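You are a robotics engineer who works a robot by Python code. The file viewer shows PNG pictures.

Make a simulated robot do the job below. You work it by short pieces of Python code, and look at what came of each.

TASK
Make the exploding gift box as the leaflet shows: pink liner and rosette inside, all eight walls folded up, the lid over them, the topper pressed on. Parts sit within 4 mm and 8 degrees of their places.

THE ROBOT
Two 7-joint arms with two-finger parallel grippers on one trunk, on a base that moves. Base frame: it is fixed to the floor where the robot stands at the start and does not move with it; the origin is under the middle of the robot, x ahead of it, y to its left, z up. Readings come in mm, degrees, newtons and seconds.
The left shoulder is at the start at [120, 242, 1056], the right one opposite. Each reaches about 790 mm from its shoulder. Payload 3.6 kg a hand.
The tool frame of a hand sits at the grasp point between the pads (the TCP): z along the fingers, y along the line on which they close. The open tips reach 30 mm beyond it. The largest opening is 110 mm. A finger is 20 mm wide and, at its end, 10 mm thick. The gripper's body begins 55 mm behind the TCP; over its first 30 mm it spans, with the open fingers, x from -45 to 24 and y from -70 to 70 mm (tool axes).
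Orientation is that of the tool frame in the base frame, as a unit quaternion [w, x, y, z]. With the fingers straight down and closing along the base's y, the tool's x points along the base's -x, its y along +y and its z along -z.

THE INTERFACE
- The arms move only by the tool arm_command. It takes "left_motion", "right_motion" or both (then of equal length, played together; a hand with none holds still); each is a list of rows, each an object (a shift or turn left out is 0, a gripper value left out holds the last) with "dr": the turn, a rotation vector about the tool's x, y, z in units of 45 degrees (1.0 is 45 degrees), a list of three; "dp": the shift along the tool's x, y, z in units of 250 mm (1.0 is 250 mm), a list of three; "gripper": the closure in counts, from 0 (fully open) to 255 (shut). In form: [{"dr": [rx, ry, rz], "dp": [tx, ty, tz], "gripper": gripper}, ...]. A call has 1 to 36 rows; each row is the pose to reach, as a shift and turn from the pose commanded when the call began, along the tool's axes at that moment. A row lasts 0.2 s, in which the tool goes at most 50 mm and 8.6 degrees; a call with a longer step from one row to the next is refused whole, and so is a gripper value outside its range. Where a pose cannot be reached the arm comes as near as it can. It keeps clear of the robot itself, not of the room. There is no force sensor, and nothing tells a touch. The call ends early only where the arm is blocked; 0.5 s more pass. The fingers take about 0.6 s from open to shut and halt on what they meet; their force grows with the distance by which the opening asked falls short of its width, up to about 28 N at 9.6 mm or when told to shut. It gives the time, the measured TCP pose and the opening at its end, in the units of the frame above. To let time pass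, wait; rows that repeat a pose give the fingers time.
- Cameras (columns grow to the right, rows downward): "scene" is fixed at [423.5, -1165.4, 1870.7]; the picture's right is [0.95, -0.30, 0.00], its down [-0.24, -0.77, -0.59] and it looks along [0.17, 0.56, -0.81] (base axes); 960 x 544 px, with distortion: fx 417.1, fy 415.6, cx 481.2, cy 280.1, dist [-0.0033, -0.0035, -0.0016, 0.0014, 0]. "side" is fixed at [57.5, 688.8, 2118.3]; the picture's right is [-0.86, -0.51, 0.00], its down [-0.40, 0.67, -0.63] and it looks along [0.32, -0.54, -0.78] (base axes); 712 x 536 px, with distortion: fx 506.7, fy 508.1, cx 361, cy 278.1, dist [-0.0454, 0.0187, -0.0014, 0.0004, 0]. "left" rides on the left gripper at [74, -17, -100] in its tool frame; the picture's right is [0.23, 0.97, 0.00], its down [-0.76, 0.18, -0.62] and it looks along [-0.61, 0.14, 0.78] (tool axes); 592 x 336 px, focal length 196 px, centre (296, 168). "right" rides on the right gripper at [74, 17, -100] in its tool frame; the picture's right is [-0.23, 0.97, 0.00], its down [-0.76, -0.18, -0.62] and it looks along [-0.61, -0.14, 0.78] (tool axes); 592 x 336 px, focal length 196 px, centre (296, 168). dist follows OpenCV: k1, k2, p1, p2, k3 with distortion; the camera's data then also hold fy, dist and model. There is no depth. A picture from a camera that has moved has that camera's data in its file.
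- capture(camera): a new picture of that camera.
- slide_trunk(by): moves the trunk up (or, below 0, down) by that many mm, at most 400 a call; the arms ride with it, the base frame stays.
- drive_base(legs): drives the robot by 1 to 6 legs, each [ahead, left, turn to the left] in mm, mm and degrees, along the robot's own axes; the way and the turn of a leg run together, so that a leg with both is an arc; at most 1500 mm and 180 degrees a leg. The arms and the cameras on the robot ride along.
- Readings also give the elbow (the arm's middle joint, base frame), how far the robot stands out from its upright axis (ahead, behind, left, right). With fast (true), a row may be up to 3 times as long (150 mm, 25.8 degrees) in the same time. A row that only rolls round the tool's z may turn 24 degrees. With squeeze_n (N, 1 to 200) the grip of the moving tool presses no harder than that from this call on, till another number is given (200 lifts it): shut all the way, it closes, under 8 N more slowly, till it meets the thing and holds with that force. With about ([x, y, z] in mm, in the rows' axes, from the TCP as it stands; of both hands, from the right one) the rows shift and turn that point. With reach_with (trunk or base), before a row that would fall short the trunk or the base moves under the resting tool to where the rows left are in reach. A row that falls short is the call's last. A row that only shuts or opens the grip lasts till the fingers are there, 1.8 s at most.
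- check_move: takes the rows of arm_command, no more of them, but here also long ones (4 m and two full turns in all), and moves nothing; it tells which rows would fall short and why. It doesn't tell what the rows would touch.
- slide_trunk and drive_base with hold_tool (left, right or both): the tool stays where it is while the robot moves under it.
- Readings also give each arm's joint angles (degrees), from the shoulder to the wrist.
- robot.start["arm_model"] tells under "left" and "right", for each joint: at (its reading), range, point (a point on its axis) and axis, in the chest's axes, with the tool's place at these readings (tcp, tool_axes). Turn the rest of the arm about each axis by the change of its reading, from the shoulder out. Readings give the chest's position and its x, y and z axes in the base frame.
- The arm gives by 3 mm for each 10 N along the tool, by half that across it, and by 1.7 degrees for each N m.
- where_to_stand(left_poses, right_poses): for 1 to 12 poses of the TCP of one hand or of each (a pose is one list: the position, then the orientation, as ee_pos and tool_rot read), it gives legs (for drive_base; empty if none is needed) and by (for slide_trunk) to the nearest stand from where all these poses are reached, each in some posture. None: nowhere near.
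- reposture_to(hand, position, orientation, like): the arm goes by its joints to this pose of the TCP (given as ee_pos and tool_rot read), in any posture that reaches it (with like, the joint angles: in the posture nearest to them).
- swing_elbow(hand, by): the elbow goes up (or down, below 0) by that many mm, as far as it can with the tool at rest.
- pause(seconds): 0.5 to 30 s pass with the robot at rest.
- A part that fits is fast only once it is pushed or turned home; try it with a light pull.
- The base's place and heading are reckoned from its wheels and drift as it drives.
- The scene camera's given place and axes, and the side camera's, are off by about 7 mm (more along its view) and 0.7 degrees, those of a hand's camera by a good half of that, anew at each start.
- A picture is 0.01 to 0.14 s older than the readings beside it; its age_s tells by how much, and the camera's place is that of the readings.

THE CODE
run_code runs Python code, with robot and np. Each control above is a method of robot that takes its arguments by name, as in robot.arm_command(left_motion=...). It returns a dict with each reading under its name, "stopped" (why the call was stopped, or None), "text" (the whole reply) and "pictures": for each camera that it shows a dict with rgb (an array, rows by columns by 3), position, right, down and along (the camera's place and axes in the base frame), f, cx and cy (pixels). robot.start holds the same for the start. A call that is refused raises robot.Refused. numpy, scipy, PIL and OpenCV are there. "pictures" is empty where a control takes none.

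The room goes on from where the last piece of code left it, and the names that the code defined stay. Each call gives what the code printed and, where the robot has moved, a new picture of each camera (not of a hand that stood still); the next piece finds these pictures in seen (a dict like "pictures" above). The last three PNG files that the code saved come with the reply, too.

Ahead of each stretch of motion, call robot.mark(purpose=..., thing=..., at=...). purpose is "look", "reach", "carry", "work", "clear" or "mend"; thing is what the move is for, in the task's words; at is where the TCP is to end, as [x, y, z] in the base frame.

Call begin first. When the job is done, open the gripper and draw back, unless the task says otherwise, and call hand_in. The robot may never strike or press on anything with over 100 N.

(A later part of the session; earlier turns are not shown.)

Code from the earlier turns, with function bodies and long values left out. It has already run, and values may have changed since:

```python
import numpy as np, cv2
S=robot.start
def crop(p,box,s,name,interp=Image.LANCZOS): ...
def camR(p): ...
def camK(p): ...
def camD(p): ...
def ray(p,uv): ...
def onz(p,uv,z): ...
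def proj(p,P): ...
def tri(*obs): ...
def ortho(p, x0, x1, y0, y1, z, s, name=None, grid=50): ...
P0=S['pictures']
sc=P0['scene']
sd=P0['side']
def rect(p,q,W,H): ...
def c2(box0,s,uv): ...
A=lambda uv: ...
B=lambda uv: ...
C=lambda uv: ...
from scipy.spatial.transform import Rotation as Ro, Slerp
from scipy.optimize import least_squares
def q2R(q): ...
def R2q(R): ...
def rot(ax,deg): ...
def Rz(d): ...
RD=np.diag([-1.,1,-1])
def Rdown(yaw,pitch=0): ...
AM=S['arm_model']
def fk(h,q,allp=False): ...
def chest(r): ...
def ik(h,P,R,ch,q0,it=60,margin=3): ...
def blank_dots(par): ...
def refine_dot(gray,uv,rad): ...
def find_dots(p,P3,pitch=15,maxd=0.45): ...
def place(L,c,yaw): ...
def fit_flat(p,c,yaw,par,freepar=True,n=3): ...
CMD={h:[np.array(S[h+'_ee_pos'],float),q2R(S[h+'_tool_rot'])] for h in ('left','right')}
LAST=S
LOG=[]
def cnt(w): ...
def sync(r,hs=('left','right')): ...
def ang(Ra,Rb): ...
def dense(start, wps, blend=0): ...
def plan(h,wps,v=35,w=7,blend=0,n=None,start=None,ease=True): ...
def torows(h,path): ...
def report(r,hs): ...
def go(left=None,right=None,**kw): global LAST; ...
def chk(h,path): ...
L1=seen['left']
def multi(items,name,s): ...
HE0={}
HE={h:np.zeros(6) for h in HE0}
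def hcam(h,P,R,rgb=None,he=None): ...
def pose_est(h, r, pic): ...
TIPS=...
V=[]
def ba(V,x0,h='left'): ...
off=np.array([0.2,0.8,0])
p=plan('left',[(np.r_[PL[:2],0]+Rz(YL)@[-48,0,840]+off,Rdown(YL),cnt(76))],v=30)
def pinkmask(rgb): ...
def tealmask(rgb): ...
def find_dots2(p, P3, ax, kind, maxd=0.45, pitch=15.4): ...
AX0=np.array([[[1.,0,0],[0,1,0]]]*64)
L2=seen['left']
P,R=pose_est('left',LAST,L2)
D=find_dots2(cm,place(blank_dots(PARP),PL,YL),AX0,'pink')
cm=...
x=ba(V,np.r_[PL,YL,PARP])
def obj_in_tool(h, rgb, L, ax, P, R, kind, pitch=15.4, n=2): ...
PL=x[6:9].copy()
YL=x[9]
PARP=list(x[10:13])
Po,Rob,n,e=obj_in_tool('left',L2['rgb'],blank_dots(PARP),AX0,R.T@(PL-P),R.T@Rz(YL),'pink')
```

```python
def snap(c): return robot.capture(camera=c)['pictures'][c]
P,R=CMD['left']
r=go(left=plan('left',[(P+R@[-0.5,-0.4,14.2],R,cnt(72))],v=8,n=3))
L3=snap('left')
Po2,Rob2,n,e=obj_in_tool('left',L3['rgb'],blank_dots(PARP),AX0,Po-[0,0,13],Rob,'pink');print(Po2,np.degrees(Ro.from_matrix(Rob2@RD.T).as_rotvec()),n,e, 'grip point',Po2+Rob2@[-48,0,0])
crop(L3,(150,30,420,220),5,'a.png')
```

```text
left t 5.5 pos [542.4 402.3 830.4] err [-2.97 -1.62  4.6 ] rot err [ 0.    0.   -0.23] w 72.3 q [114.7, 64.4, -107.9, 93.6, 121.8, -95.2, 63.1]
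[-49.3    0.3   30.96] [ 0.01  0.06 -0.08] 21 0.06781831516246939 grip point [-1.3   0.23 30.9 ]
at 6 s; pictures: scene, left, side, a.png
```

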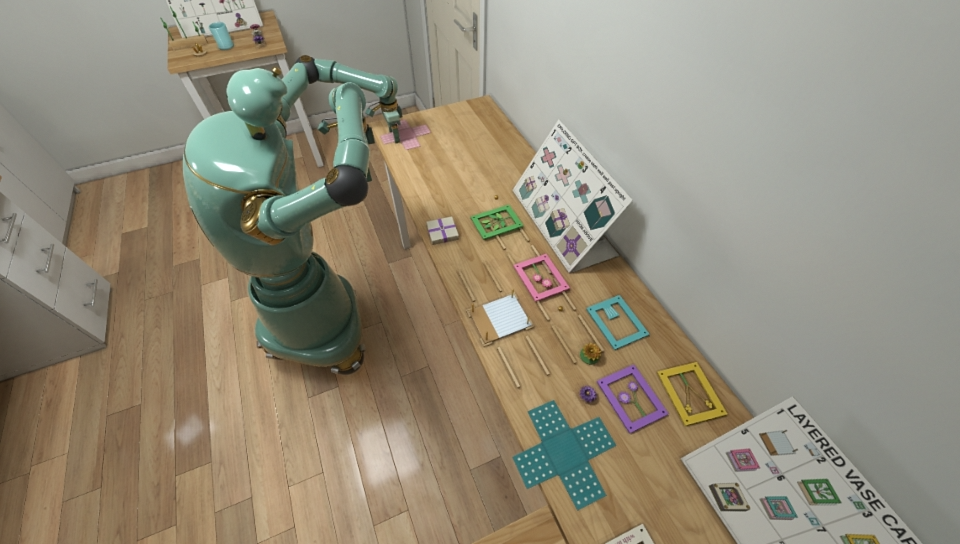

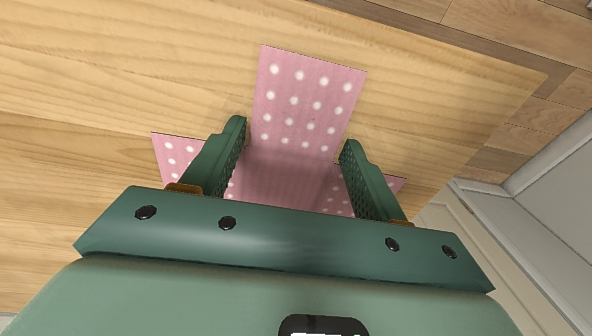

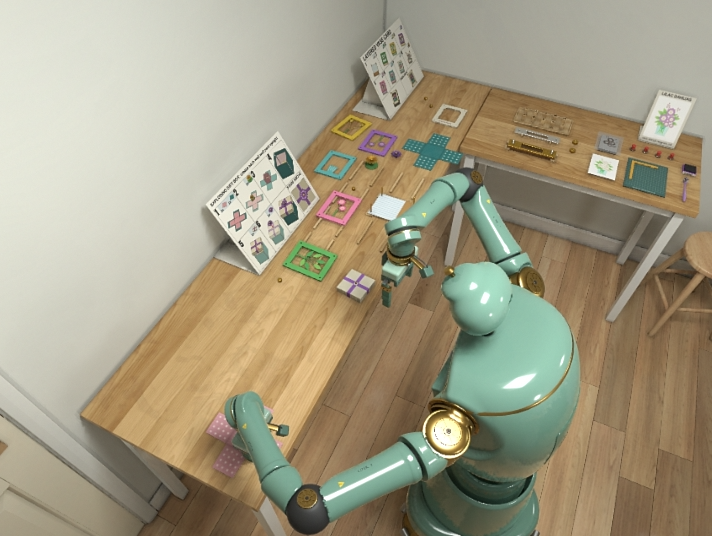

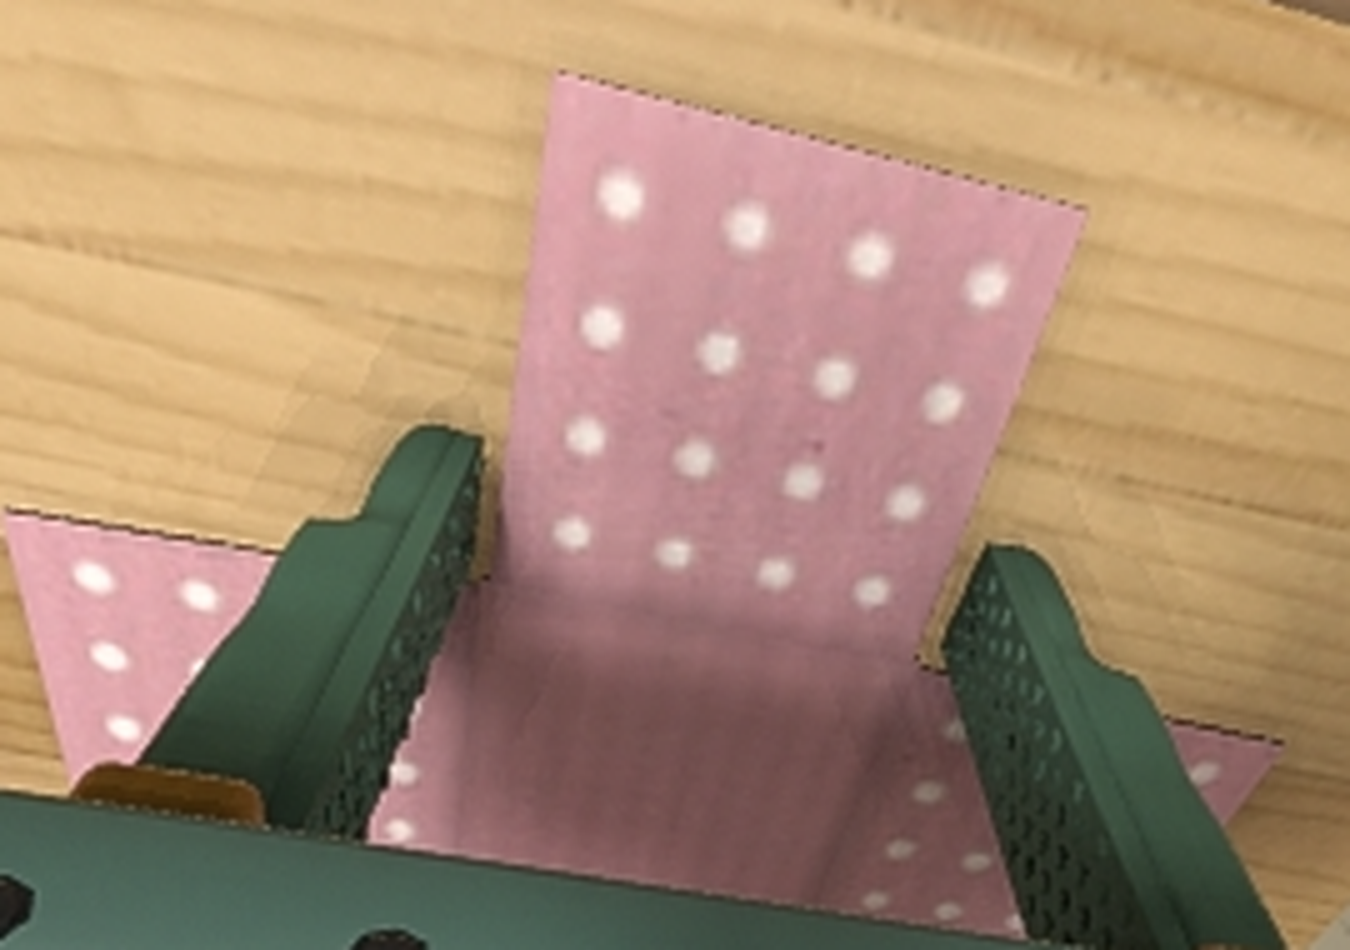

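```python
P,R=CMD['left'];P1=P+[0,0,2.6]
r=go(left=[(P1,R,255),(P1,R,255),(P1,R,255)],squeeze_n=14)
L4=snap('left')
Po2,Rob2,n,e=obj_in_tool('left',L4['rgb'],blank_dots(PARP),AX0,Po2,Rob2,'pink');print(Po2,np.degrees(Ro.from_matrix(Rob2@RD.T).as_rotvec()),n,e, 'grip point',Po2+Rob2@[-48,0,0])
crop(L4,(150,30,420,220),5,'a.png')
```

```text
left t 6.3 pos [542.9 402.  830.4] err [-2.47 -1.92  2.  ] rot err [ 0.    0.   -0.23] w 65.7 q [114.8, 64.4, -107.9, 93.6, 121.8, -95.3, 63.2]
[-49.83   0.64  30.96] [ 0.02  0.06 -0.07] 23 0.060180438225167165 grip point [-1.83  0.58 30.91]
at 6 s; pictures: scene, left, side, a.png
```

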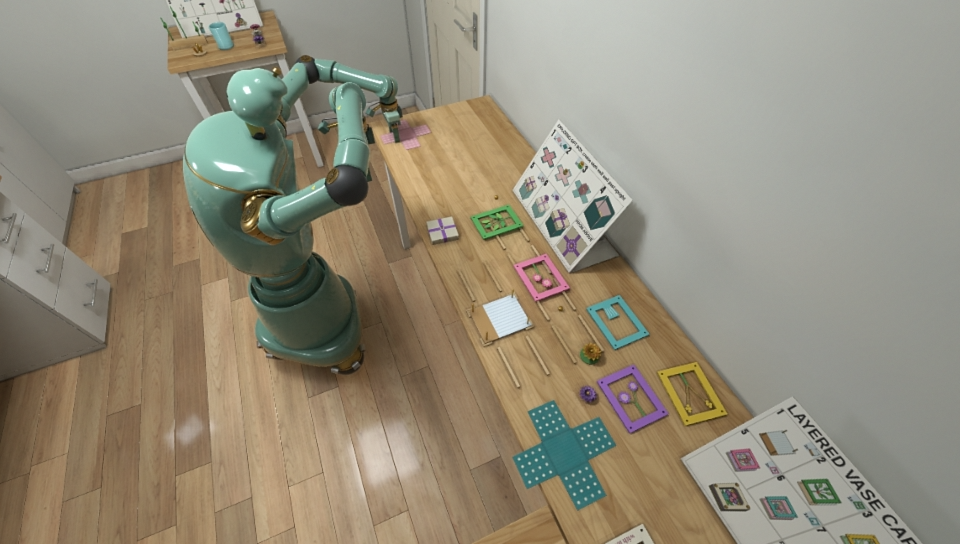

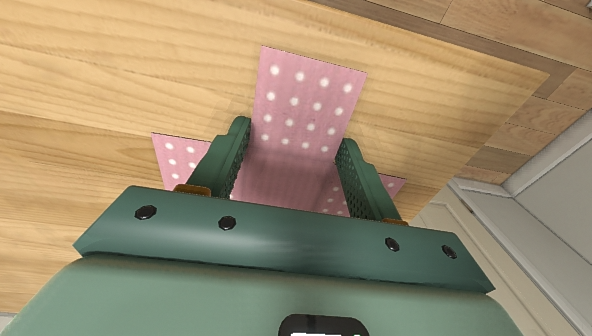

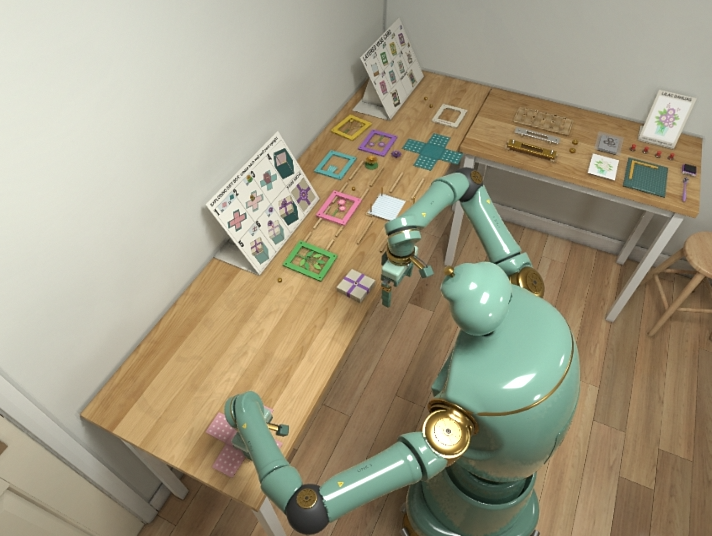

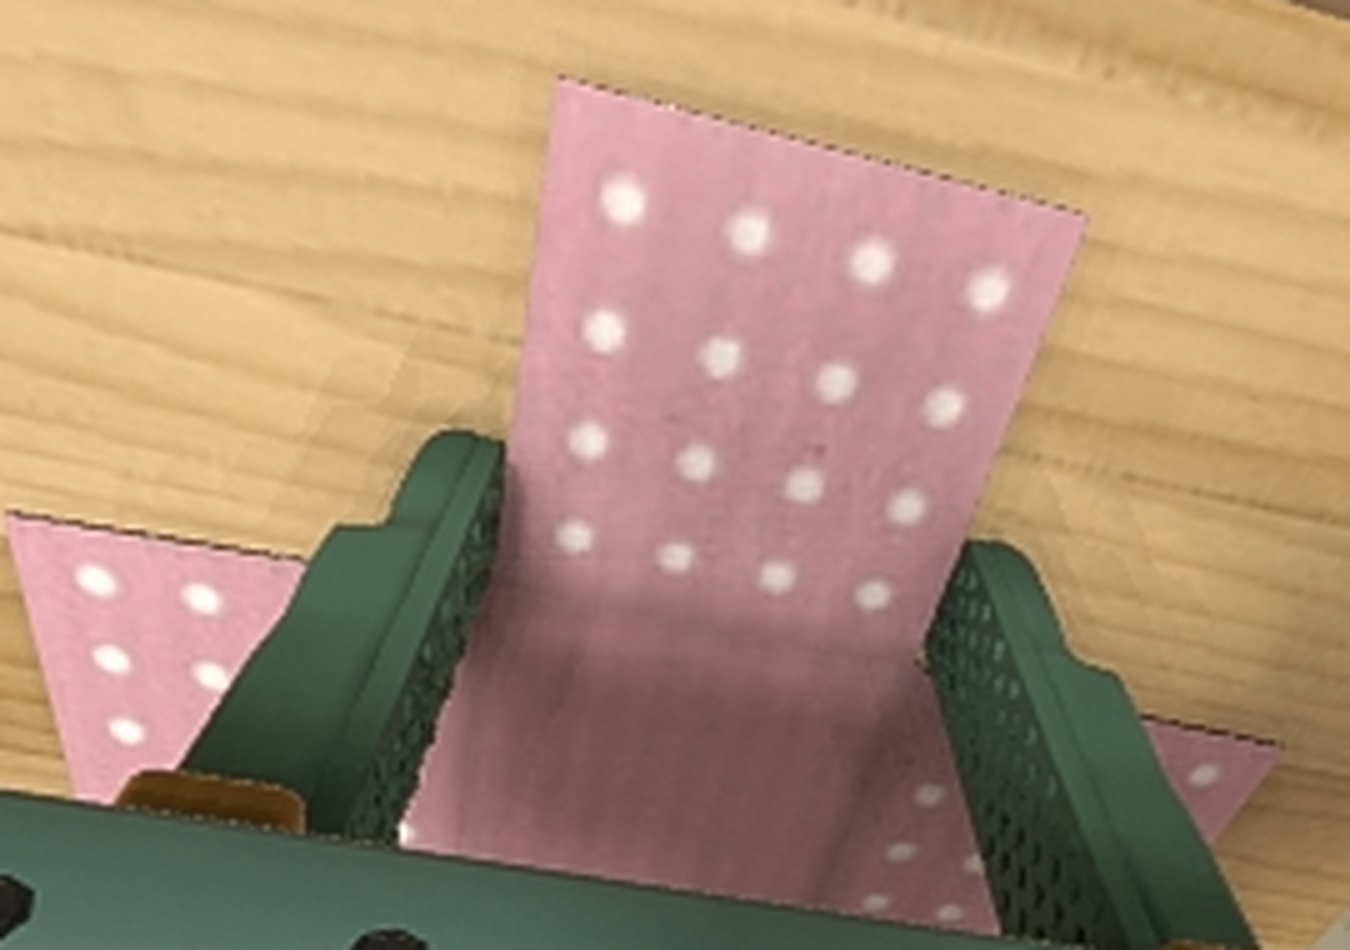

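```python
robot.mark(purpose='carry',thing='pink liner',at=[647,-986,832])
P,R=CMD['left']
r=go(left=[(P,R,255)]+plan('left',[(P+[0,0,25],R,255)],n=4))
L5=snap('left')
LP=blank_dots(PARP)
Po3,Rob3,n,e=obj_in_tool('left',L5['rgb'],LP[32:48],AX0[32:48],Po2,Rob2,'pink');print(Po3,np.degrees(Ro.from_matrix(Rob3@RD.T).as_rotvec()),n,e, 'grip point',Po3+Rob3@[-48,0,0])
crop(L5,(130,30,440,220),4.5,'a.png')
multi([(snap('scene'),(360,90,450,170)),(snap('side'),(190,380,310,490))],'b.png',7)
```

```text
left t 8.5 pos [544.  404.3 852.2] err [-1.37  0.38 -1.2 ] rot err [-0.01  0.11 -0.23] w 65.6 q [121.9, 64.6, -111.9, 94.3, 125.8, -97.9, 64.0]
[-49.92   0.87  31.94] [ 0.04  1.34 -0.33] 16 0.02669035875633341 grip point [-1.94  0.6  30.82]
at 8 s; pictures: scene, left, side, a.png, b.png
```

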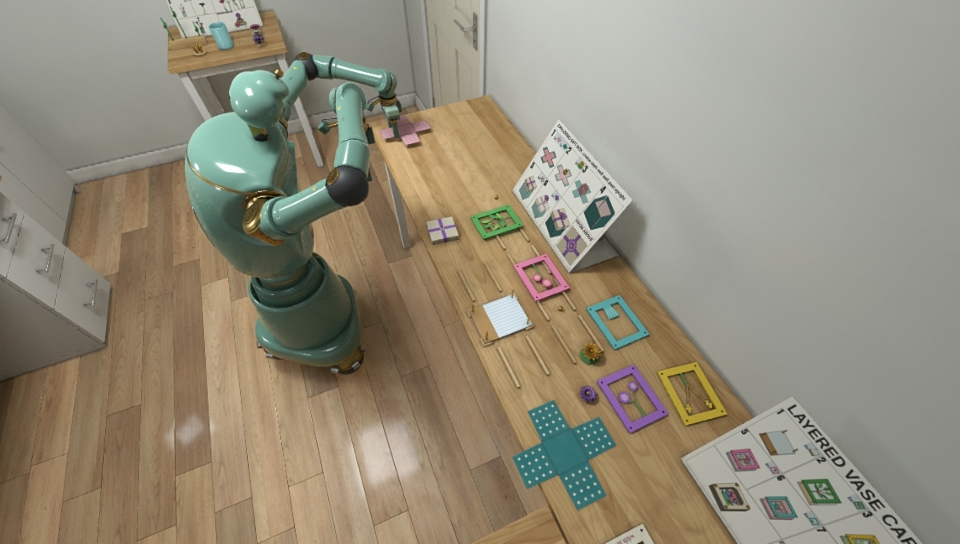

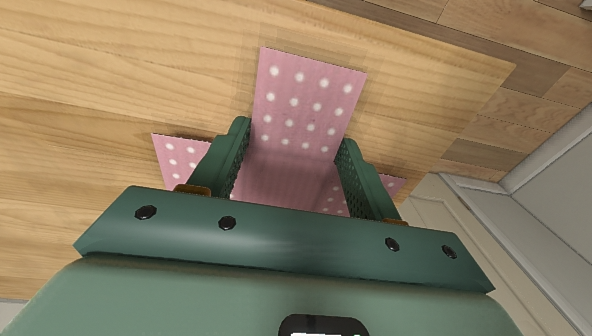

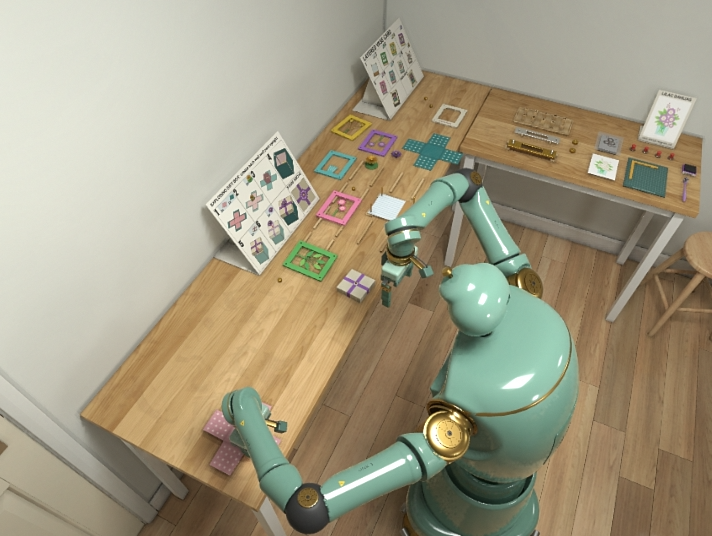

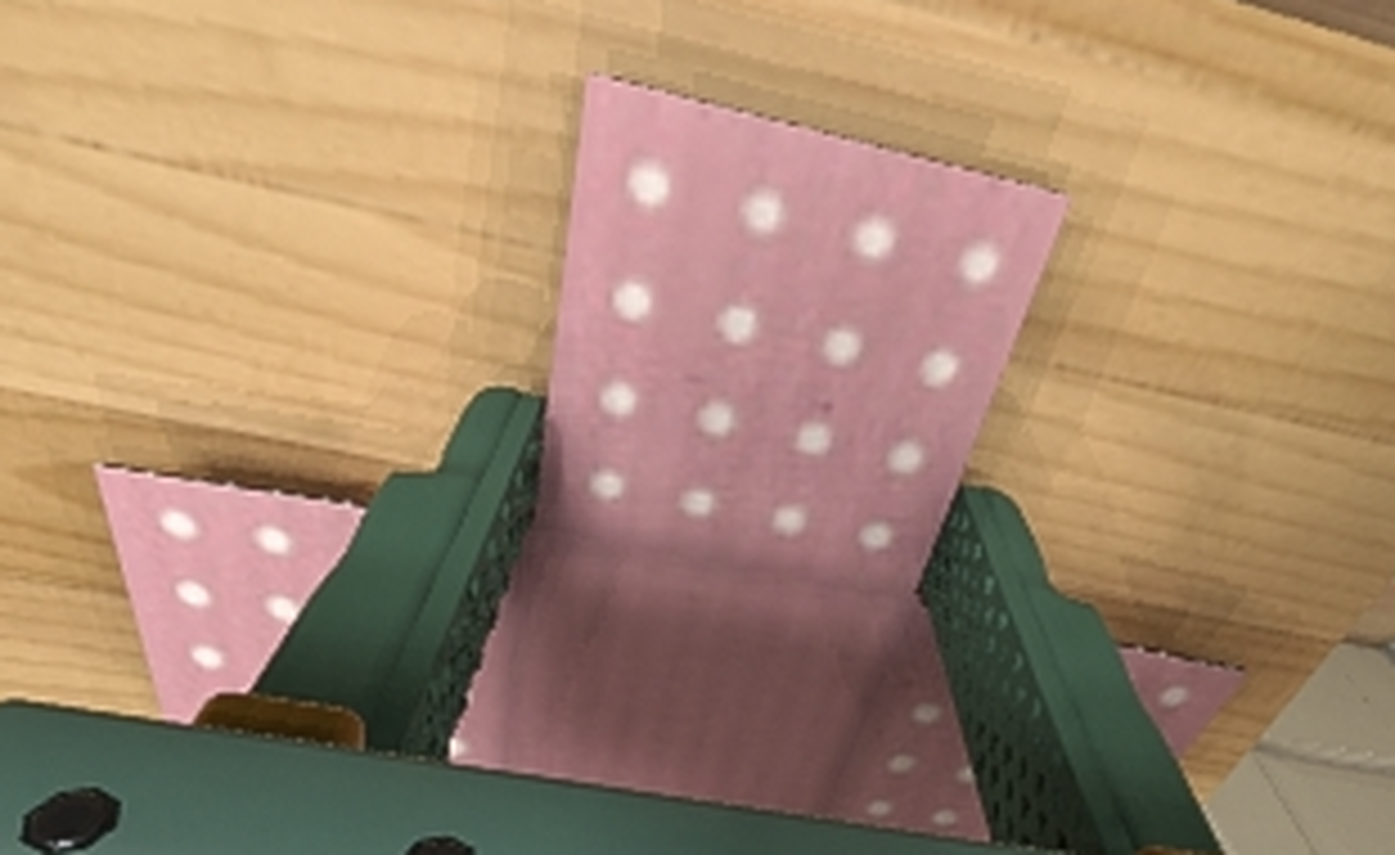

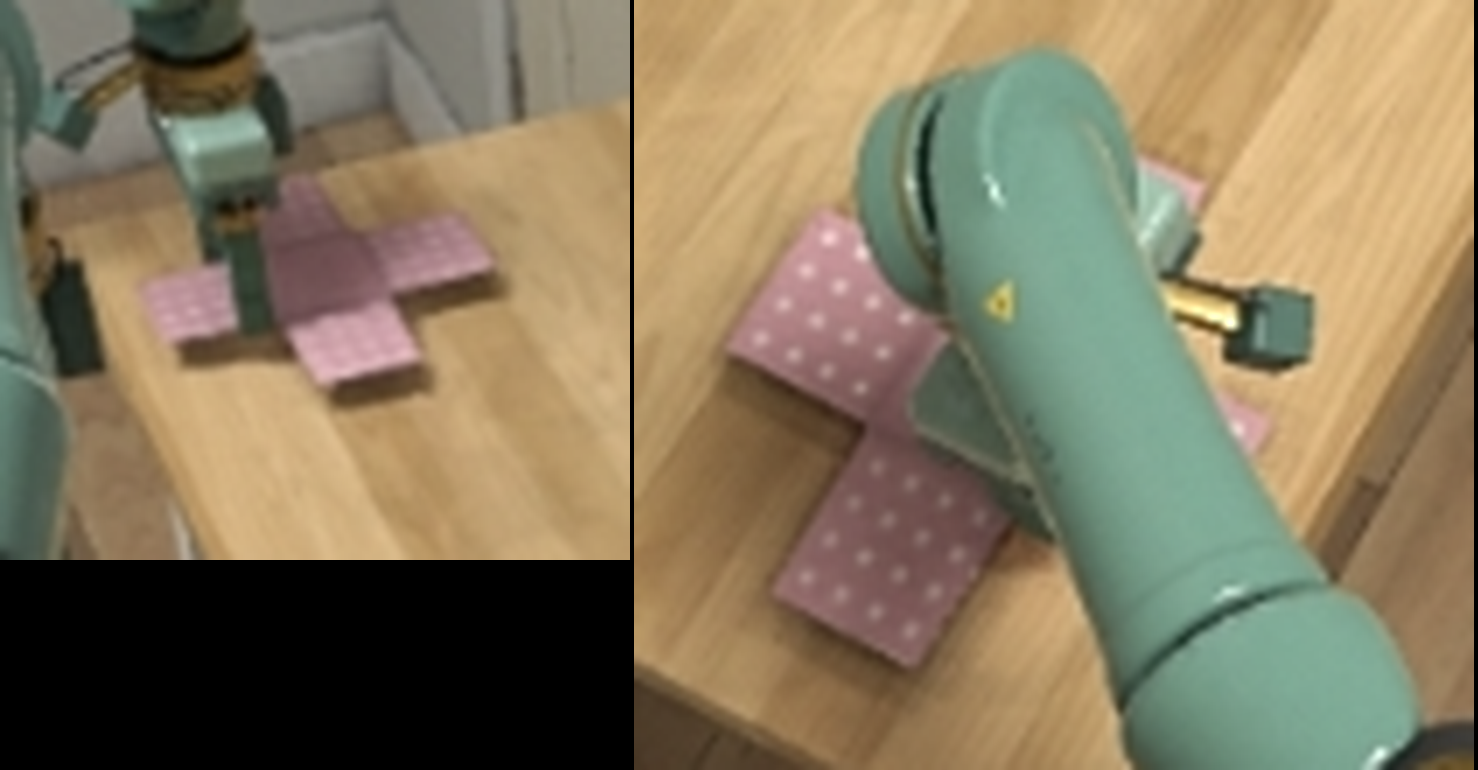

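```python
print(LAST['text'])
Po4,Rob4,n,e=obj_in_tool('left',seen['left']['rgb'],LP[32:48],AX0[32:48],Po3,Rob3,'pink');print(np.degrees(Ro.from_matrix(Rob4@RD.T).as_rotvec()),Po4+Rob4@[-48,0,0])
C0=np.array([697,-981,800.]);YB=6.0
def chest_at(x,y,hd,dz=0,base=S):
    cp,cR=chest(S);return np.array([x,y,dz])+Rz(hd)@cp,Rz(hd)@cR
# analytic-ish IK: sweep the elbow round the shoulder-wrist line
def arm_geo(h):
    m=AM[h];p,r,pts,axs=fk(h,m['at'],True);return pts,axs,p,r
for h in ('left','right'):
    pts,axs,p,r=arm_geo(h);print(np.linalg.norm(pts[3]-pts[1]),np.linalg.norm(pts[5]-pts[3]),r.T@(pts[5]-p),np.degrees(np.arccos(axs[4]@axs[5])),np.degrees(np.arccos(axs[5]@axs[6])),np.linalg.norm(np.cross(pts[3]-pts[1],axs[2])),np.linalg.norm(np.cross(pts[5]-pts[3],axs[4])))
def qual(h,P,R,ch):
    # smallest wrist bend over elbow places with the elbow outward/up, and shoulder-wrist distance
    cp,cR=ch;sg=1 if h=='left' else -1;sh=cp+cR@[19.3,241.7*sg,0];W=P-R[:,2]*190;d=np.linalg.norm(W-sh);a,b=313.,290.
    if d>a+b-8:return 999,d
    n=(W-sh)/d;t=(a*a-b*b+d*d)/(2*d);rr=np.sqrt(a*a-t*t);up=np.array([0,0,1.])-n*n[2];up/=np.linalg.norm(up);ou=np.cross(up,n)*sg
    best=999
    for ph in np.radians(np.arange(25,125,5)):
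        E=sh+n*t+rr*(np.cos(ph)*up+np.sin(ph)*ou);best=min(best,np.degrees(np.arccos((W-E)@R[:,2]/b)))
    return best,d
def wallpose(k,r,z,lean,cam=1,C=None,yb=None):
    # fingertip centre at radius r, height z over the table for wall k (0 far,1 left,2 near,3 right); lean>0: hand leans inward; cam=1: camera outward
    C=C0 if C is None else C;yb=YB if yb is None else yb
    W=Rz(yb+90*k);R=W@rot([0,1,0],-lean)@(np.diag([1.,-1,-1]) if cam==1 else RD)
    return C+W@[r,0,z]-R[:,2]*30,R
for st in [(260,-720,-25,0),(260,-720,-25,100),(260,-720,-35,100),(300,-700,-35,100),(300,-700,-35,200),(280,-760,-25,100),(280,-760,-25,200)]:
    ch=chest_at(*st);print(st)
    for h in ('left','right'):
        print('  ',h,[[int(qual(h,*wallpose(k,r,z,l),ch)[0]) for r,z,l in ((100,0,0),(85,45,40),(20,60,-25),(100,0,-40))] for k in range(4)])
```

```text
time: 8.5
left_ee_pos: [544.0, 404.3, 852.2]
left_tool_rot: [-0.001, -0.053, 0.999, 0.0]
left_width: 65.6
left_joint angles: [121.9, 64.6, -111.9, 94.3, 125.8, -97.9, 64.0]
left_elbow: [277.9, 510.2, 1084.3]
right_ee_pos: [405.1, -76.5, 1070.5]
right_tool_rot: [-0.001, 0.0, 1.0, 0.0]
right_width: 109.8
right_joint angles: [141.5, 27.6, -87.8, 111.3, -93.8, 117.2, -133.4]
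right_elbow: [360.0, -364.1, 1220.5]
left joints allow a turn about the tool's z of: [240.0, -120.0]
trunk travel left (down, up): [-175.0, 588.0]
robot x, y, heading: [0.3, -0.5, -0.1]
stands out: [603.0, 270.0, 581.0, 418.0]
chest position: [104.3, 0.1, 1056.9]
chest axes: [[0.9577, 0.0, -0.2879], [0.0, 1.0, -0.0002], [0.2879, 0.0002, 0.9577]]
[-0.03  1.35 -0.35] [-1.94  0.6  30.82]
313.2838648893364 289.44783640580215 [   0.      0.08 -189.95] 59.99246902672054 59.989859399440874 29.102651517406155 29.238218034547327
313.3812055628097 289.41834772522634 [   0.02    0.02 -190.  ] 59.98620041470576 59.98471747716287 29.175309210314598 29.17165739962163
(260, -720, -25, 0)
   left [[59, 63, 75, 999], [40, 100, 18, 19], [48, 69, 61, 70], [71, 4, 104, 999]]
   right [[59, 18, 90, 999], [44, 48, 65, 78], [33, 90, 20, 49], [47, 70, 55, 70]]
(260, -720, -25, 100)
   left [[52, 58, 67, 999], [30, 94, 9, 26], [39, 64, 53, 65], [999, 5, 999, 999]]
   right [[52, 24, 82, 999], [35, 41, 57, 73], [24, 82, 20, 58], [38, 64, 45, 67]]
(260, -720, -35, 100)
   left [[43, 58, 57, 999], [25, 84, 10, 32], [33, 55, 51, 64], [53, 14, 83, 999]]
   right [[66, 16, 999, 999], [42, 50, 61, 76], [28, 92, 17, 49], [45, 66, 53, 79]]
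(300, -700, -35, 100)
   left [[42, 60, 54, 84], [25, 85, 13, 41], [34, 51, 53, 67], [54, 16, 84, 999]]
   right [[54, 21, 84, 999], [36, 45, 56, 71], [25, 84, 18, 53], [40, 63, 48, 72]]
(300, -700, -35, 200)
   left [[38, 57, 49, 999], [20, 82, 17, 36], [29, 49, 48, 64], [54, 20, 82, 999]]
   right [[53, 24, 81, 999], [31, 43, 51, 68], [20, 81, 22, 45], [35, 59, 43, 999]]
(280, -760, -25, 100)
   left [[44, 58, 58, 999], [26, 85, 9, 30], [33, 55, 51, 64], [53, 13, 83, 999]]
   right [[49, 29, 78, 999], [34, 34, 58, 75], [23, 78, 25, 68], [34, 66, 38, 57]]
(280, -760, -25, 200)
   left [[40, 54, 54, 999], [21, 81, 13, 27], [28, 54, 46, 61], [53, 16, 80, 999]]
   right [[46, 33, 74, 999], [29, 32, 52, 72], [19, 75, 30, 56], [29, 61, 32, 59]]
at 8 s; pictures: none, as the robot has not moved
```

```python
def ony(p,uv,y):
    o,d=ray(p,uv); return o+d*(y-o[1])/d[1]
for uv in [(296,180),(312,240),(313,257),(330,265),(352,290),(358,320),(362,355),(345,373),(258,335)]:
    print(uv,ony(sc,uv,0),ony(sc,uv,-100))
crop(seen['scene'],(170,60,400,390),3,'a.png')
print(onz(sd,(448,264),0),onz(sd,(459,151),800),onz(sd,(697,214),800),onz(sd,(611,322),0))
```

```text
(296, 180) [169.29   0.   982.  ] [ 191.1  -100.   1058.26]
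(312, 240) [130.57   0.   706.24] [ 155.71 -100.    806.16]
(313, 257) [105.1    0.   615.35] [ 132.43 -100.    723.07]
(330, 265) [150.37   0.   547.53] [ 173.81 -100.    661.07]
(352, 290) [189.6   0.  352.3] [ 209.67 -100.    482.59]
(358, 320) [157.25   0.   106.52] [ 180.1 -100.   257.9]
(362, 355) [  95.      0.   -245.93] [ 123.19 -100.    -64.31]
(345, 373) [ -39.47    0.   -401.38] [   0.25 -100.   -206.41]
(258, 335) [-276.17    0.    190.88] [-216.13 -100.    335.02]
[  580.73 -1125.07     0.  ] [  606.38 -1039.73   800.  ] [ -330.03 -1156.97   800.  ] [ -297.07 -1196.83     0.  ]
at 8 s; pictures: a.png
```

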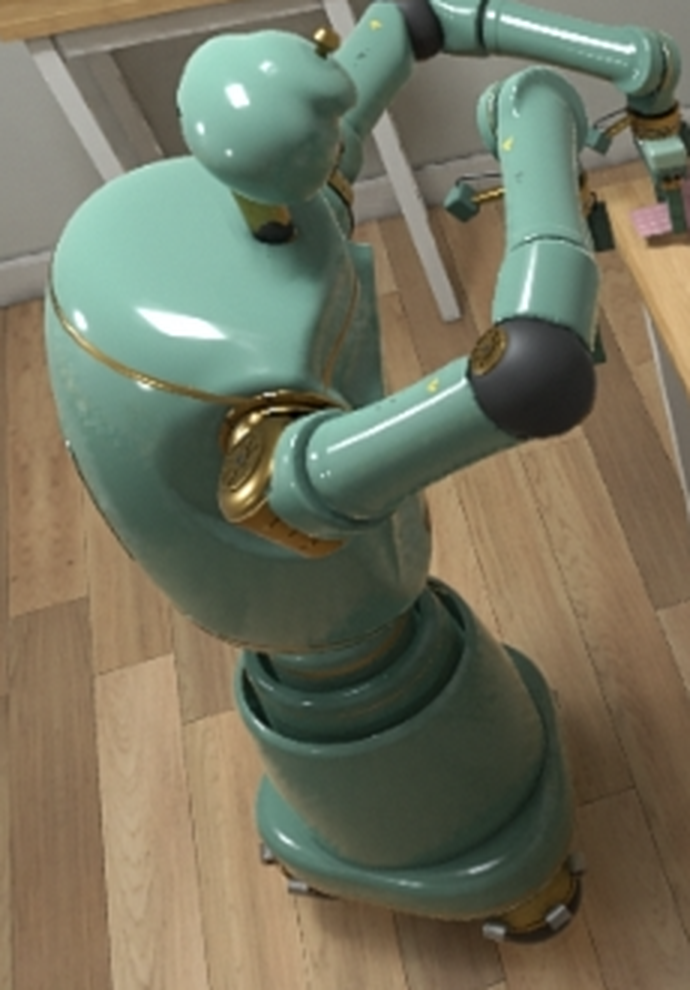

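```python
ST=(290,-735,-28)
def to_now(P,R,st=ST): return Rz(-st[2])@(np.array(P,float)-[st[0],st[1],0]),Rz(-st[2])@R
def simq(h,path,q=None,ch=None):
    q=np.array(LAST[h+'_joint angles']) if q is None else q;ch=ch or chest(LAST);es=[]
    for P,R,g in path: q,e=ik(h,P,R,ch,q);es.append(e)
    return q.round(0),round(max(es),1)
place_P=C0+Rz(YB)@[-50,0,32];hov=C0+Rz(YB)@[-50,70,140]
a=to_now(hov,Rdown(YB));print(a[0])
pl=plan('left',[(CMD['left'][0]+[-10,-10,70],CMD['left'][1],255),(*a,255)],v=32,blend=50)
print(len(pl),chk('left',pl+[(*to_now(place_P,Rdown(YB)),255)]),simq('left',pl))
for cam in (1,-1):
    Ph,Rh=wallpose(3,115,2,-35,cam);Pr=Ph-Rh[:,2]*130+Rz(YB)@[-70,0,20]
    pr=plan('right',[(*to_now(Pr,Rh),0)],v=35,w=8);print(cam,to_now(Pr,Rh)[0],len(pr),chk('right',pr+[(*to_now(Ph,Rh),255)]),simq('right',pr))
    Ph,Rh=wallpose(2,85,2,-35,cam);pr=plan('right',[(*to_now(Ph,Rh),0)],v=35,w=8);print(' near',chk('right',pr),simq('right',pr))
```

```text
[394.25   3.94 940.  ]
16 left hand would fall short: row 15, 16, 17 (row 15: the arm would meet the other arm; short by 26.0 mm and 2.0 degrees; the last pose is in reach with the trunk moved by 50.0 mm; with reach_with the robot looks for a place from which the rows are in reach) (array([ 142.,   12., -108.,  116.,  142.,  -81.,  150.]), 0.0)
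1 [ 532.44 -236.7   953.06] 17 right hand would fall short: row 6, 7, 8, 9, 10, 11, 12, 13, 14, 15, 16, 17, 18 (row 6: joint 7 at its end (1 is at the shoulder); short by 10.0 mm and 6.0 degrees; another posture of the arm reaches the last pose; with reach_with the robot looks for a place from which the rows are in reach) (array([ 142.,   35., -144.,   76., -161., -105.,  -80.]), 202.3)
 near right hand would fall short: row 6, 7, 8 (row 6: joint 4 at its end (1 is at the shoulder); short by 29.0 mm and 6.0 degrees; the last pose is in reach with the trunk moved by 50.0 mm; with reach_with the robot looks for a place from which the rows are in reach) (array([ 102.,   37., -102.,  141., -158.,   89., -130.]), 36.3)
-1 [ 532.44 -236.7   953.06] 10 every row is in reach (array([ 118.,   51.,  -96.,   85.,  -85.,  113., -125.]), 0.0)
 near right hand would fall short: row 14, 15, 16, 17, 18, 19, 20 (row 14: joint 4 at its end (1 is at the shoulder); short by 7.0 mm and 4.0 degrees; the last pose is in reach with the trunk moved by 50.0 mm; with reach_with the robot looks for a place from which the rows are in reach) (array([  96.,   38.,  -96.,  141., -161.,   94.,   45.]), 36.3)
at 8 s; pictures: scene, side
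```

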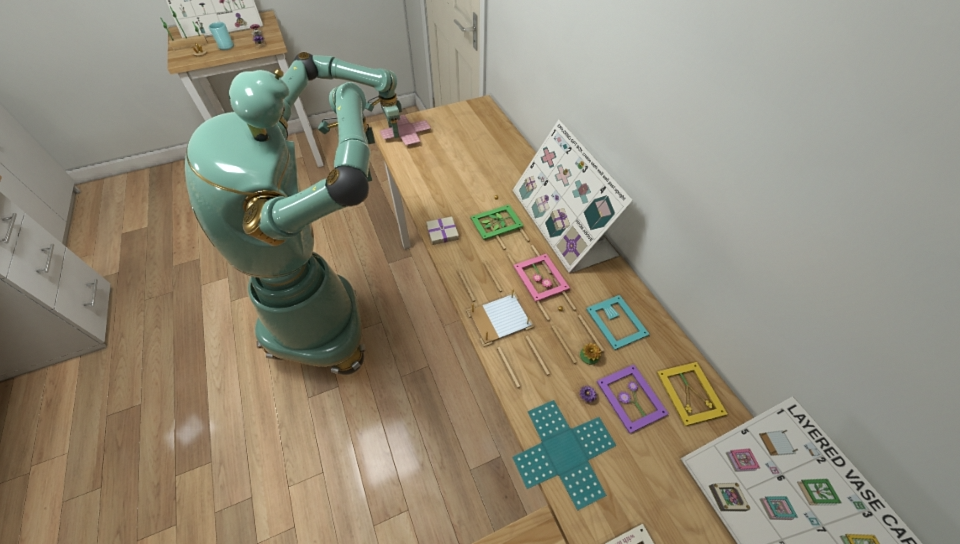

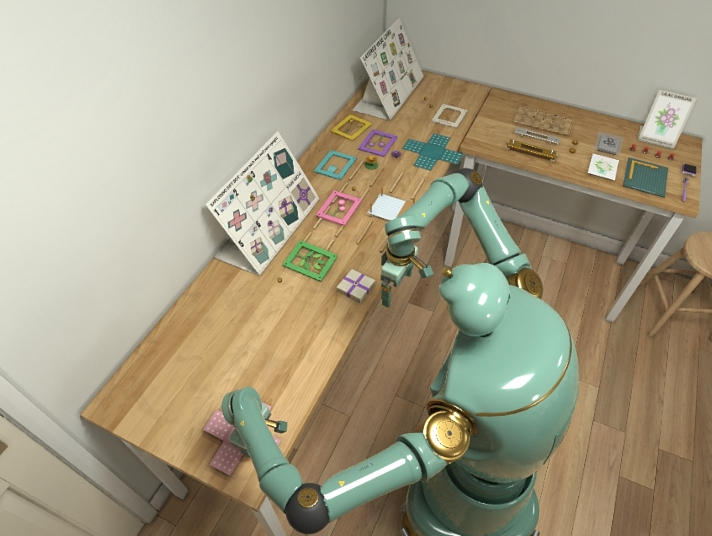

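```python
ST=(280,-730,-28)
Pp,Rp=wallpose(1,50,2,0,1)
a=to_now(Pp+[0,0,105],Rp,ST);print(a[0])
pl=plan('left',[(CMD['left'][0]+[-10,-15,65],CMD['left'][1],255),(*a,255)],v=30,w=6,blend=50)
Ph,Rh=wallpose(3,115,2,-35,-1);Pr=Ph-Rh[:,2]*130+Rz(YB)@[-70,0,20]
pr=plan('right',[(*to_now(Pr,Rh,ST),0)],v=35,w=7)
print(len(pl),len(pr));pr2=pr+[pr[-1]]*(len(pl)-len(pr))
t=robot.check_move(left_motion=torows('left',pl),right_motion=torows('right',pr2))['text'];print(t)
if 'short' not in t:
    r=go(left=pl,right=pr);print(r['text'])
    L6=snap('left');Po4,Rob4,n,e=obj_in_tool('left',L6['rgb'],LP[32:48],AX0[32:48],Po3,Rob3,'pink');print(np.degrees(Ro.from_matrix(Rob4@RD.T).as_rotvec()),Po4+Rob4@[-48,0,0])
```

```text
[458.07  15.6  937.  ]
16 11
every row is in reach
left t 12.7 pos [456.3  13.1 938.1] err [-1.77 -2.5   1.1 ] rot err [-0.21 -0.15 -0.21] w 0.2 q [126.8, 16.1, -97.3, 105.6, 139.0, -100.4, 62.1]
right t 12.7 pos [ 544.7 -237.5  952.6] err [ 1.08 -1.08 -0.46] rot err [-0.09 -0.18  0.1 ] w 109.8 q [117.7, 49.0, -95.9, 81.9, -86.2, 114.4, -127.1]
time: 12.7
left_ee_pos: [456.3, 13.1, 938.1]
left_tool_rot: [0.002, 0.471, 0.882, -0.001]
left_width: 0.2
left_joint angles: [126.8, 16.1, -97.3, 105.6, 139.0, -100.4, 62.1]
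left_elbow: [415.1, 298.6, 1151.7]
right_ee_pos: [544.7, -237.5, 952.6]
right_tool_rot: [-0.264, 0.447, 0.843, 0.141]
right_width: 109.8
right_joint angles: [117.7, 49.0, -95.9, 81.9, -86.2, 114.4, -127.1]
right_elbow: [345.4, -459.3, 1089.9]
left joints allow a turn about the tool's z of: [280.0, -150.0]
right joints allow a turn about the tool's z of: [300.0, -40.0]
trunk travel left (down, up): [-170.0, 593.0]
robot x, y, heading: [0.3, -0.5, -0.1]
stands out: [656.0, 270.0, 355.0, 526.0]
chest position: [105.1, 0.1, 1054.7]
chest axes: [[0.9571, 0.0, -0.2899], [0.0, 1.0, 0.0002], [0.2899, -0.0002, 0.9571]]
Traceback (most recent call last):
  File "code18", line 12, in <module>
    L6=snap('left');Po4,Rob4,n,e=obj_in_tool('left',L6['rgb'],LP[32:48],AX0[32:48],Po3,Rob3,'pink');print(np.degrees(Ro.from_matrix(Rob4@RD.T).as_rotvec()),Po4+Rob4@[-48,0,0])
                                 ~~~~~~~~~~~^^^^^^^^^^^^^^^^^^^^^^^^^^^^^^^^^^^^^^^^^^^^^^^^^^^^^^^
  File "code11", line 40, in obj_in_tool
    s=least_squares(f,np.r_[P,0,0,0],loss='cauchy',f_scale=0.2);P=s.x[:3];R=Ro.from_rotvec(s.x[3:]).as_matrix()@R
  File "code11", line 39, in <lambda>
    f=lambda x:(proj(cm,L[idx]@(Ro.from_rotvec(x[3:]).as_matrix()@R).T+x[:3])-U).ravel()
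                ~~~~^^^^^^^^^^^^^^^^^^^^^^^^^^^^^^^^^^^^^^^^^^^^^^^^^^^^^^^^^
  File "code2", line 15, in proj
    uv,_=cv2.projectPoints(c,np.zeros(3),np.zeros(3),camK(p),camD(p)); return uv[:,0]
                                                                              ~~^^^^^
TypeError: 'NoneType' object is not subscriptable
at 13 s; pictures: scene, right, left, side
```

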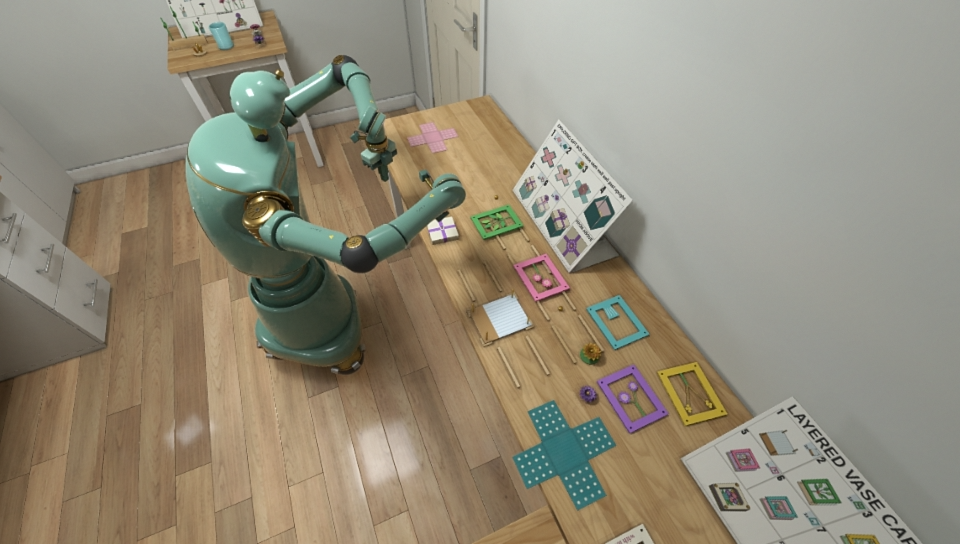

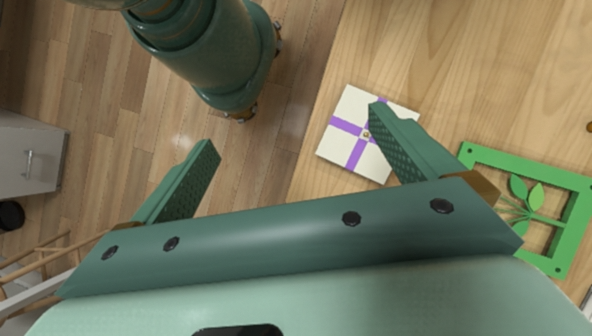

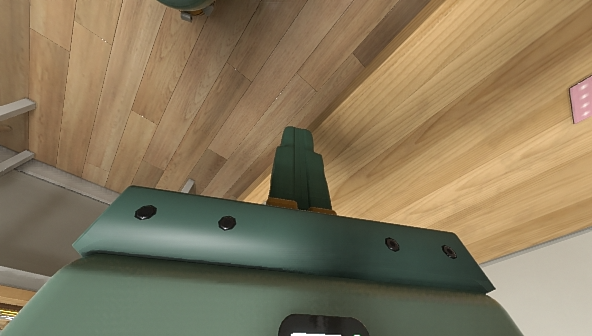

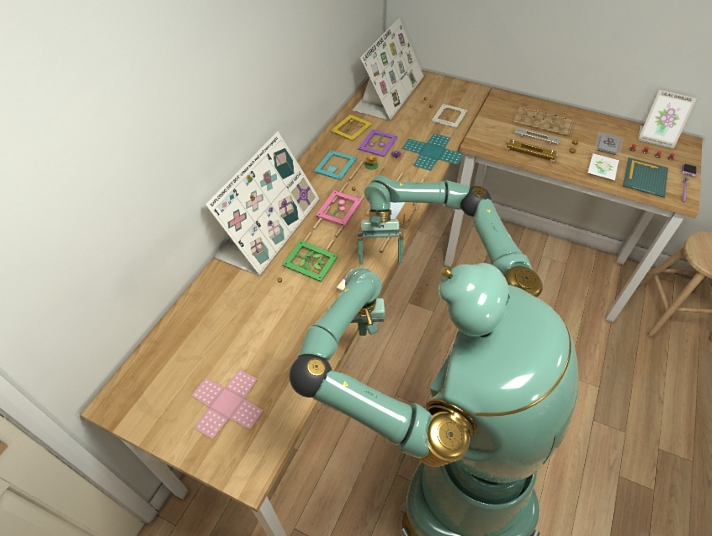

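```python
sd2=seen['side'];ortho(sd2,450,880,180,560,800,2.4,'a.png')
best=None
for yaw in range(0,30,3):
  for dx in (-8,0,8):
    for dy in (-8,0,8):
        c=onz(sd2,(227.5,403.5),800)+[dx,dy,0]
        g=sd2['rgb'][...,1].astype(np.float32);uv=proj(sd2,place(LP,c,yaw)).astype(np.float32)
        s=cv2.remap(g,uv[:,:1],uv[:,1:],cv2.INTER_LINEAR).mean()
        if best is None or s>best[0]:best=(s,c,yaw)
print(best);xf=fit_flat(sd2,best[1],best[2],[46.32,15.28,15.3],freepar=False);print(xf)
R0_=LOG[-1];RP=seen['right'];crop(RP,(290,70,450,200),7,'b.png')
# table edge in the first left pictures
cm=hcam('left',V[1][0],V[1][1],L1['rgb']);ortho(cm,420,720,250,600,800,2.5,'c.png')
```

```text
(np.float32(175.46884), array([705.6 , 348.28, 800.  ]), 3)
(array([702.72, 347.49,   2.04,  46.32,  15.28,  15.3 ]), 64, np.float64(0.05108195373884428))
at 13 s; pictures: a.png, b.png, c.png
```

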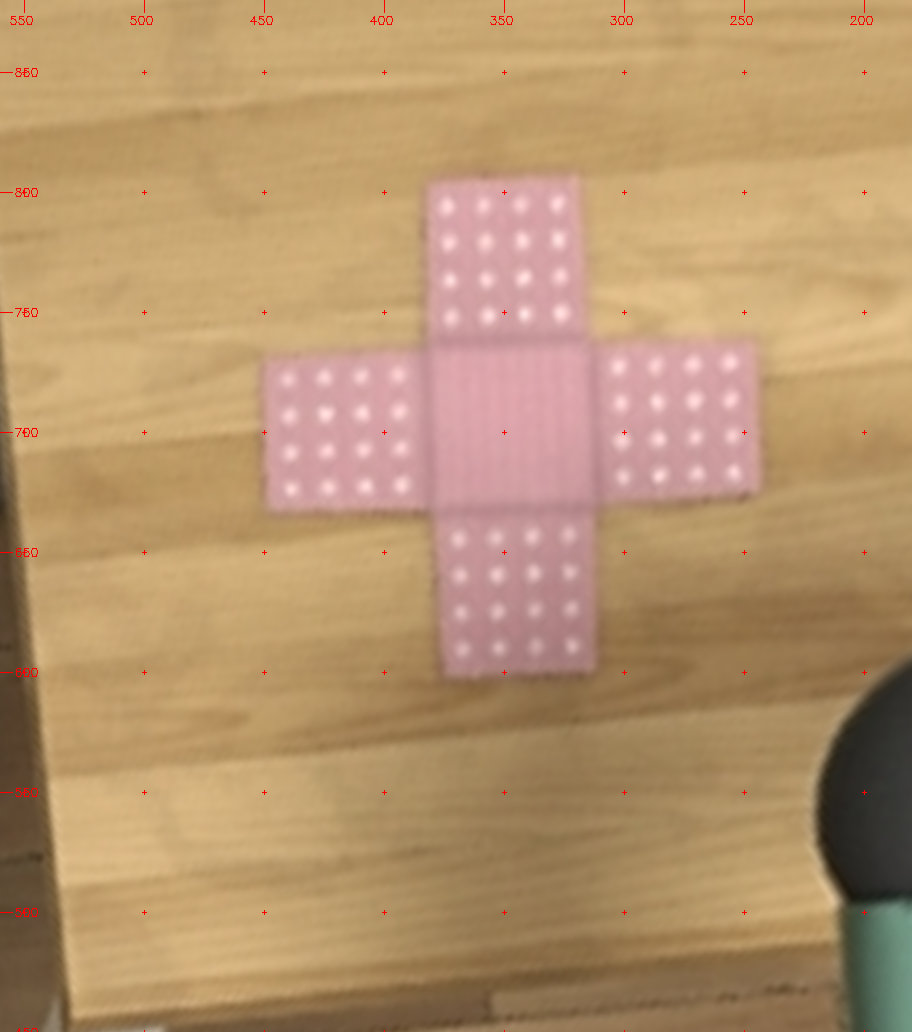

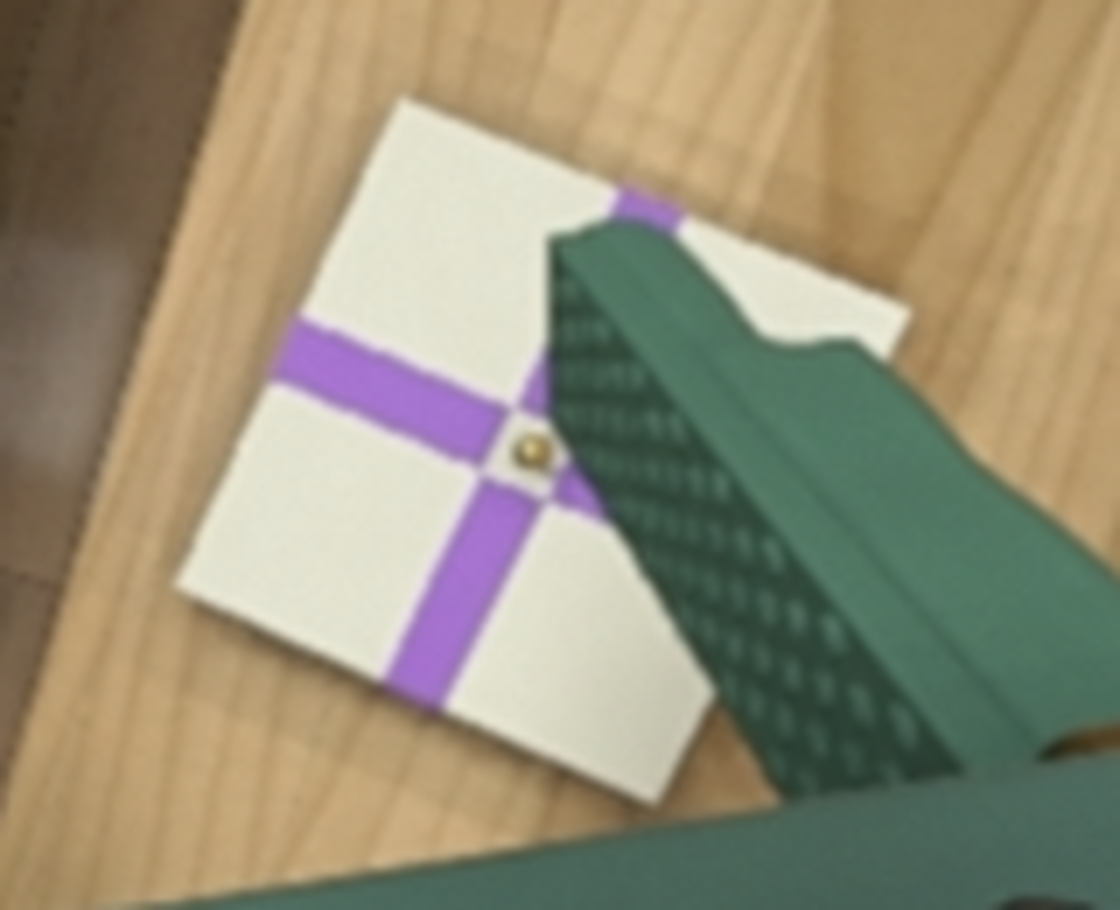

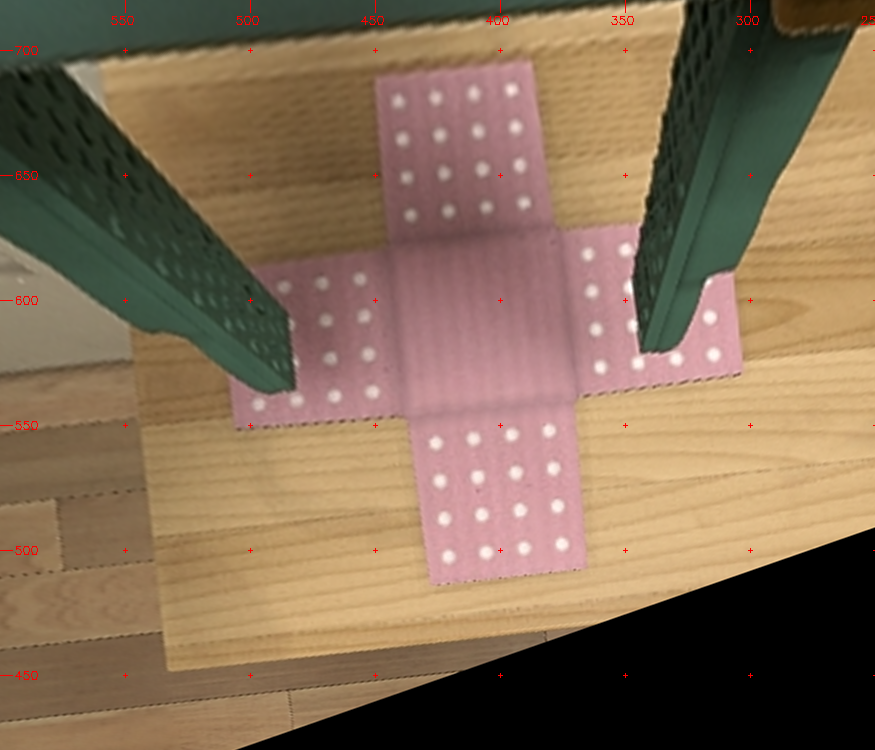

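```python
PL=np.array([698.2,353.7,799.0]);YL=2.3
robot.mark(purpose='mend',thing='pink liner',at=[648,352,830])
G=PL+Rz(YL)@[-50,0,0]
p=plan('left',[(G+[-15,-25,115],Rdown(YL),cnt(78)),(G+[1,0.5,44],Rdown(YL),cnt(78))],v=38,blend=45)
print(len(p),chk('left',p))
r=go(left=p,squeeze_n=8)
L7=snap('left');P,R=pose_est('left',r,L7)
Po,Rob,n,e=obj_in_tool('left',L7['rgb'],LP,AX0,R.T@(PL-P),R.T@Rz(YL),'pink');print(Po,np.degrees(Ro.from_matrix(Rob@RD.T).as_rotvec()),n,e, 'grip point',Po+Rob@[-50,0,0]);print(P+R@Po)
```

```text
13 every row is in reach
left t 15.8 pos [648.3 350.7 843.8] err [-0.94 -1.49  0.8 ] rot err [-0.    0.11 -0.01] w 77.7 q [113.7, 42.2, -106.6, 65.5, 129.5, -97.6, 53.9]
[-49.43   1.34  42.94] [ 0.11 -0.14  0.01] 25 0.04595999574671339 grip point [ 0.57  1.35 43.06]
[698.13 354.13 800.44]
at 16 s; pictures: scene, left, side
```

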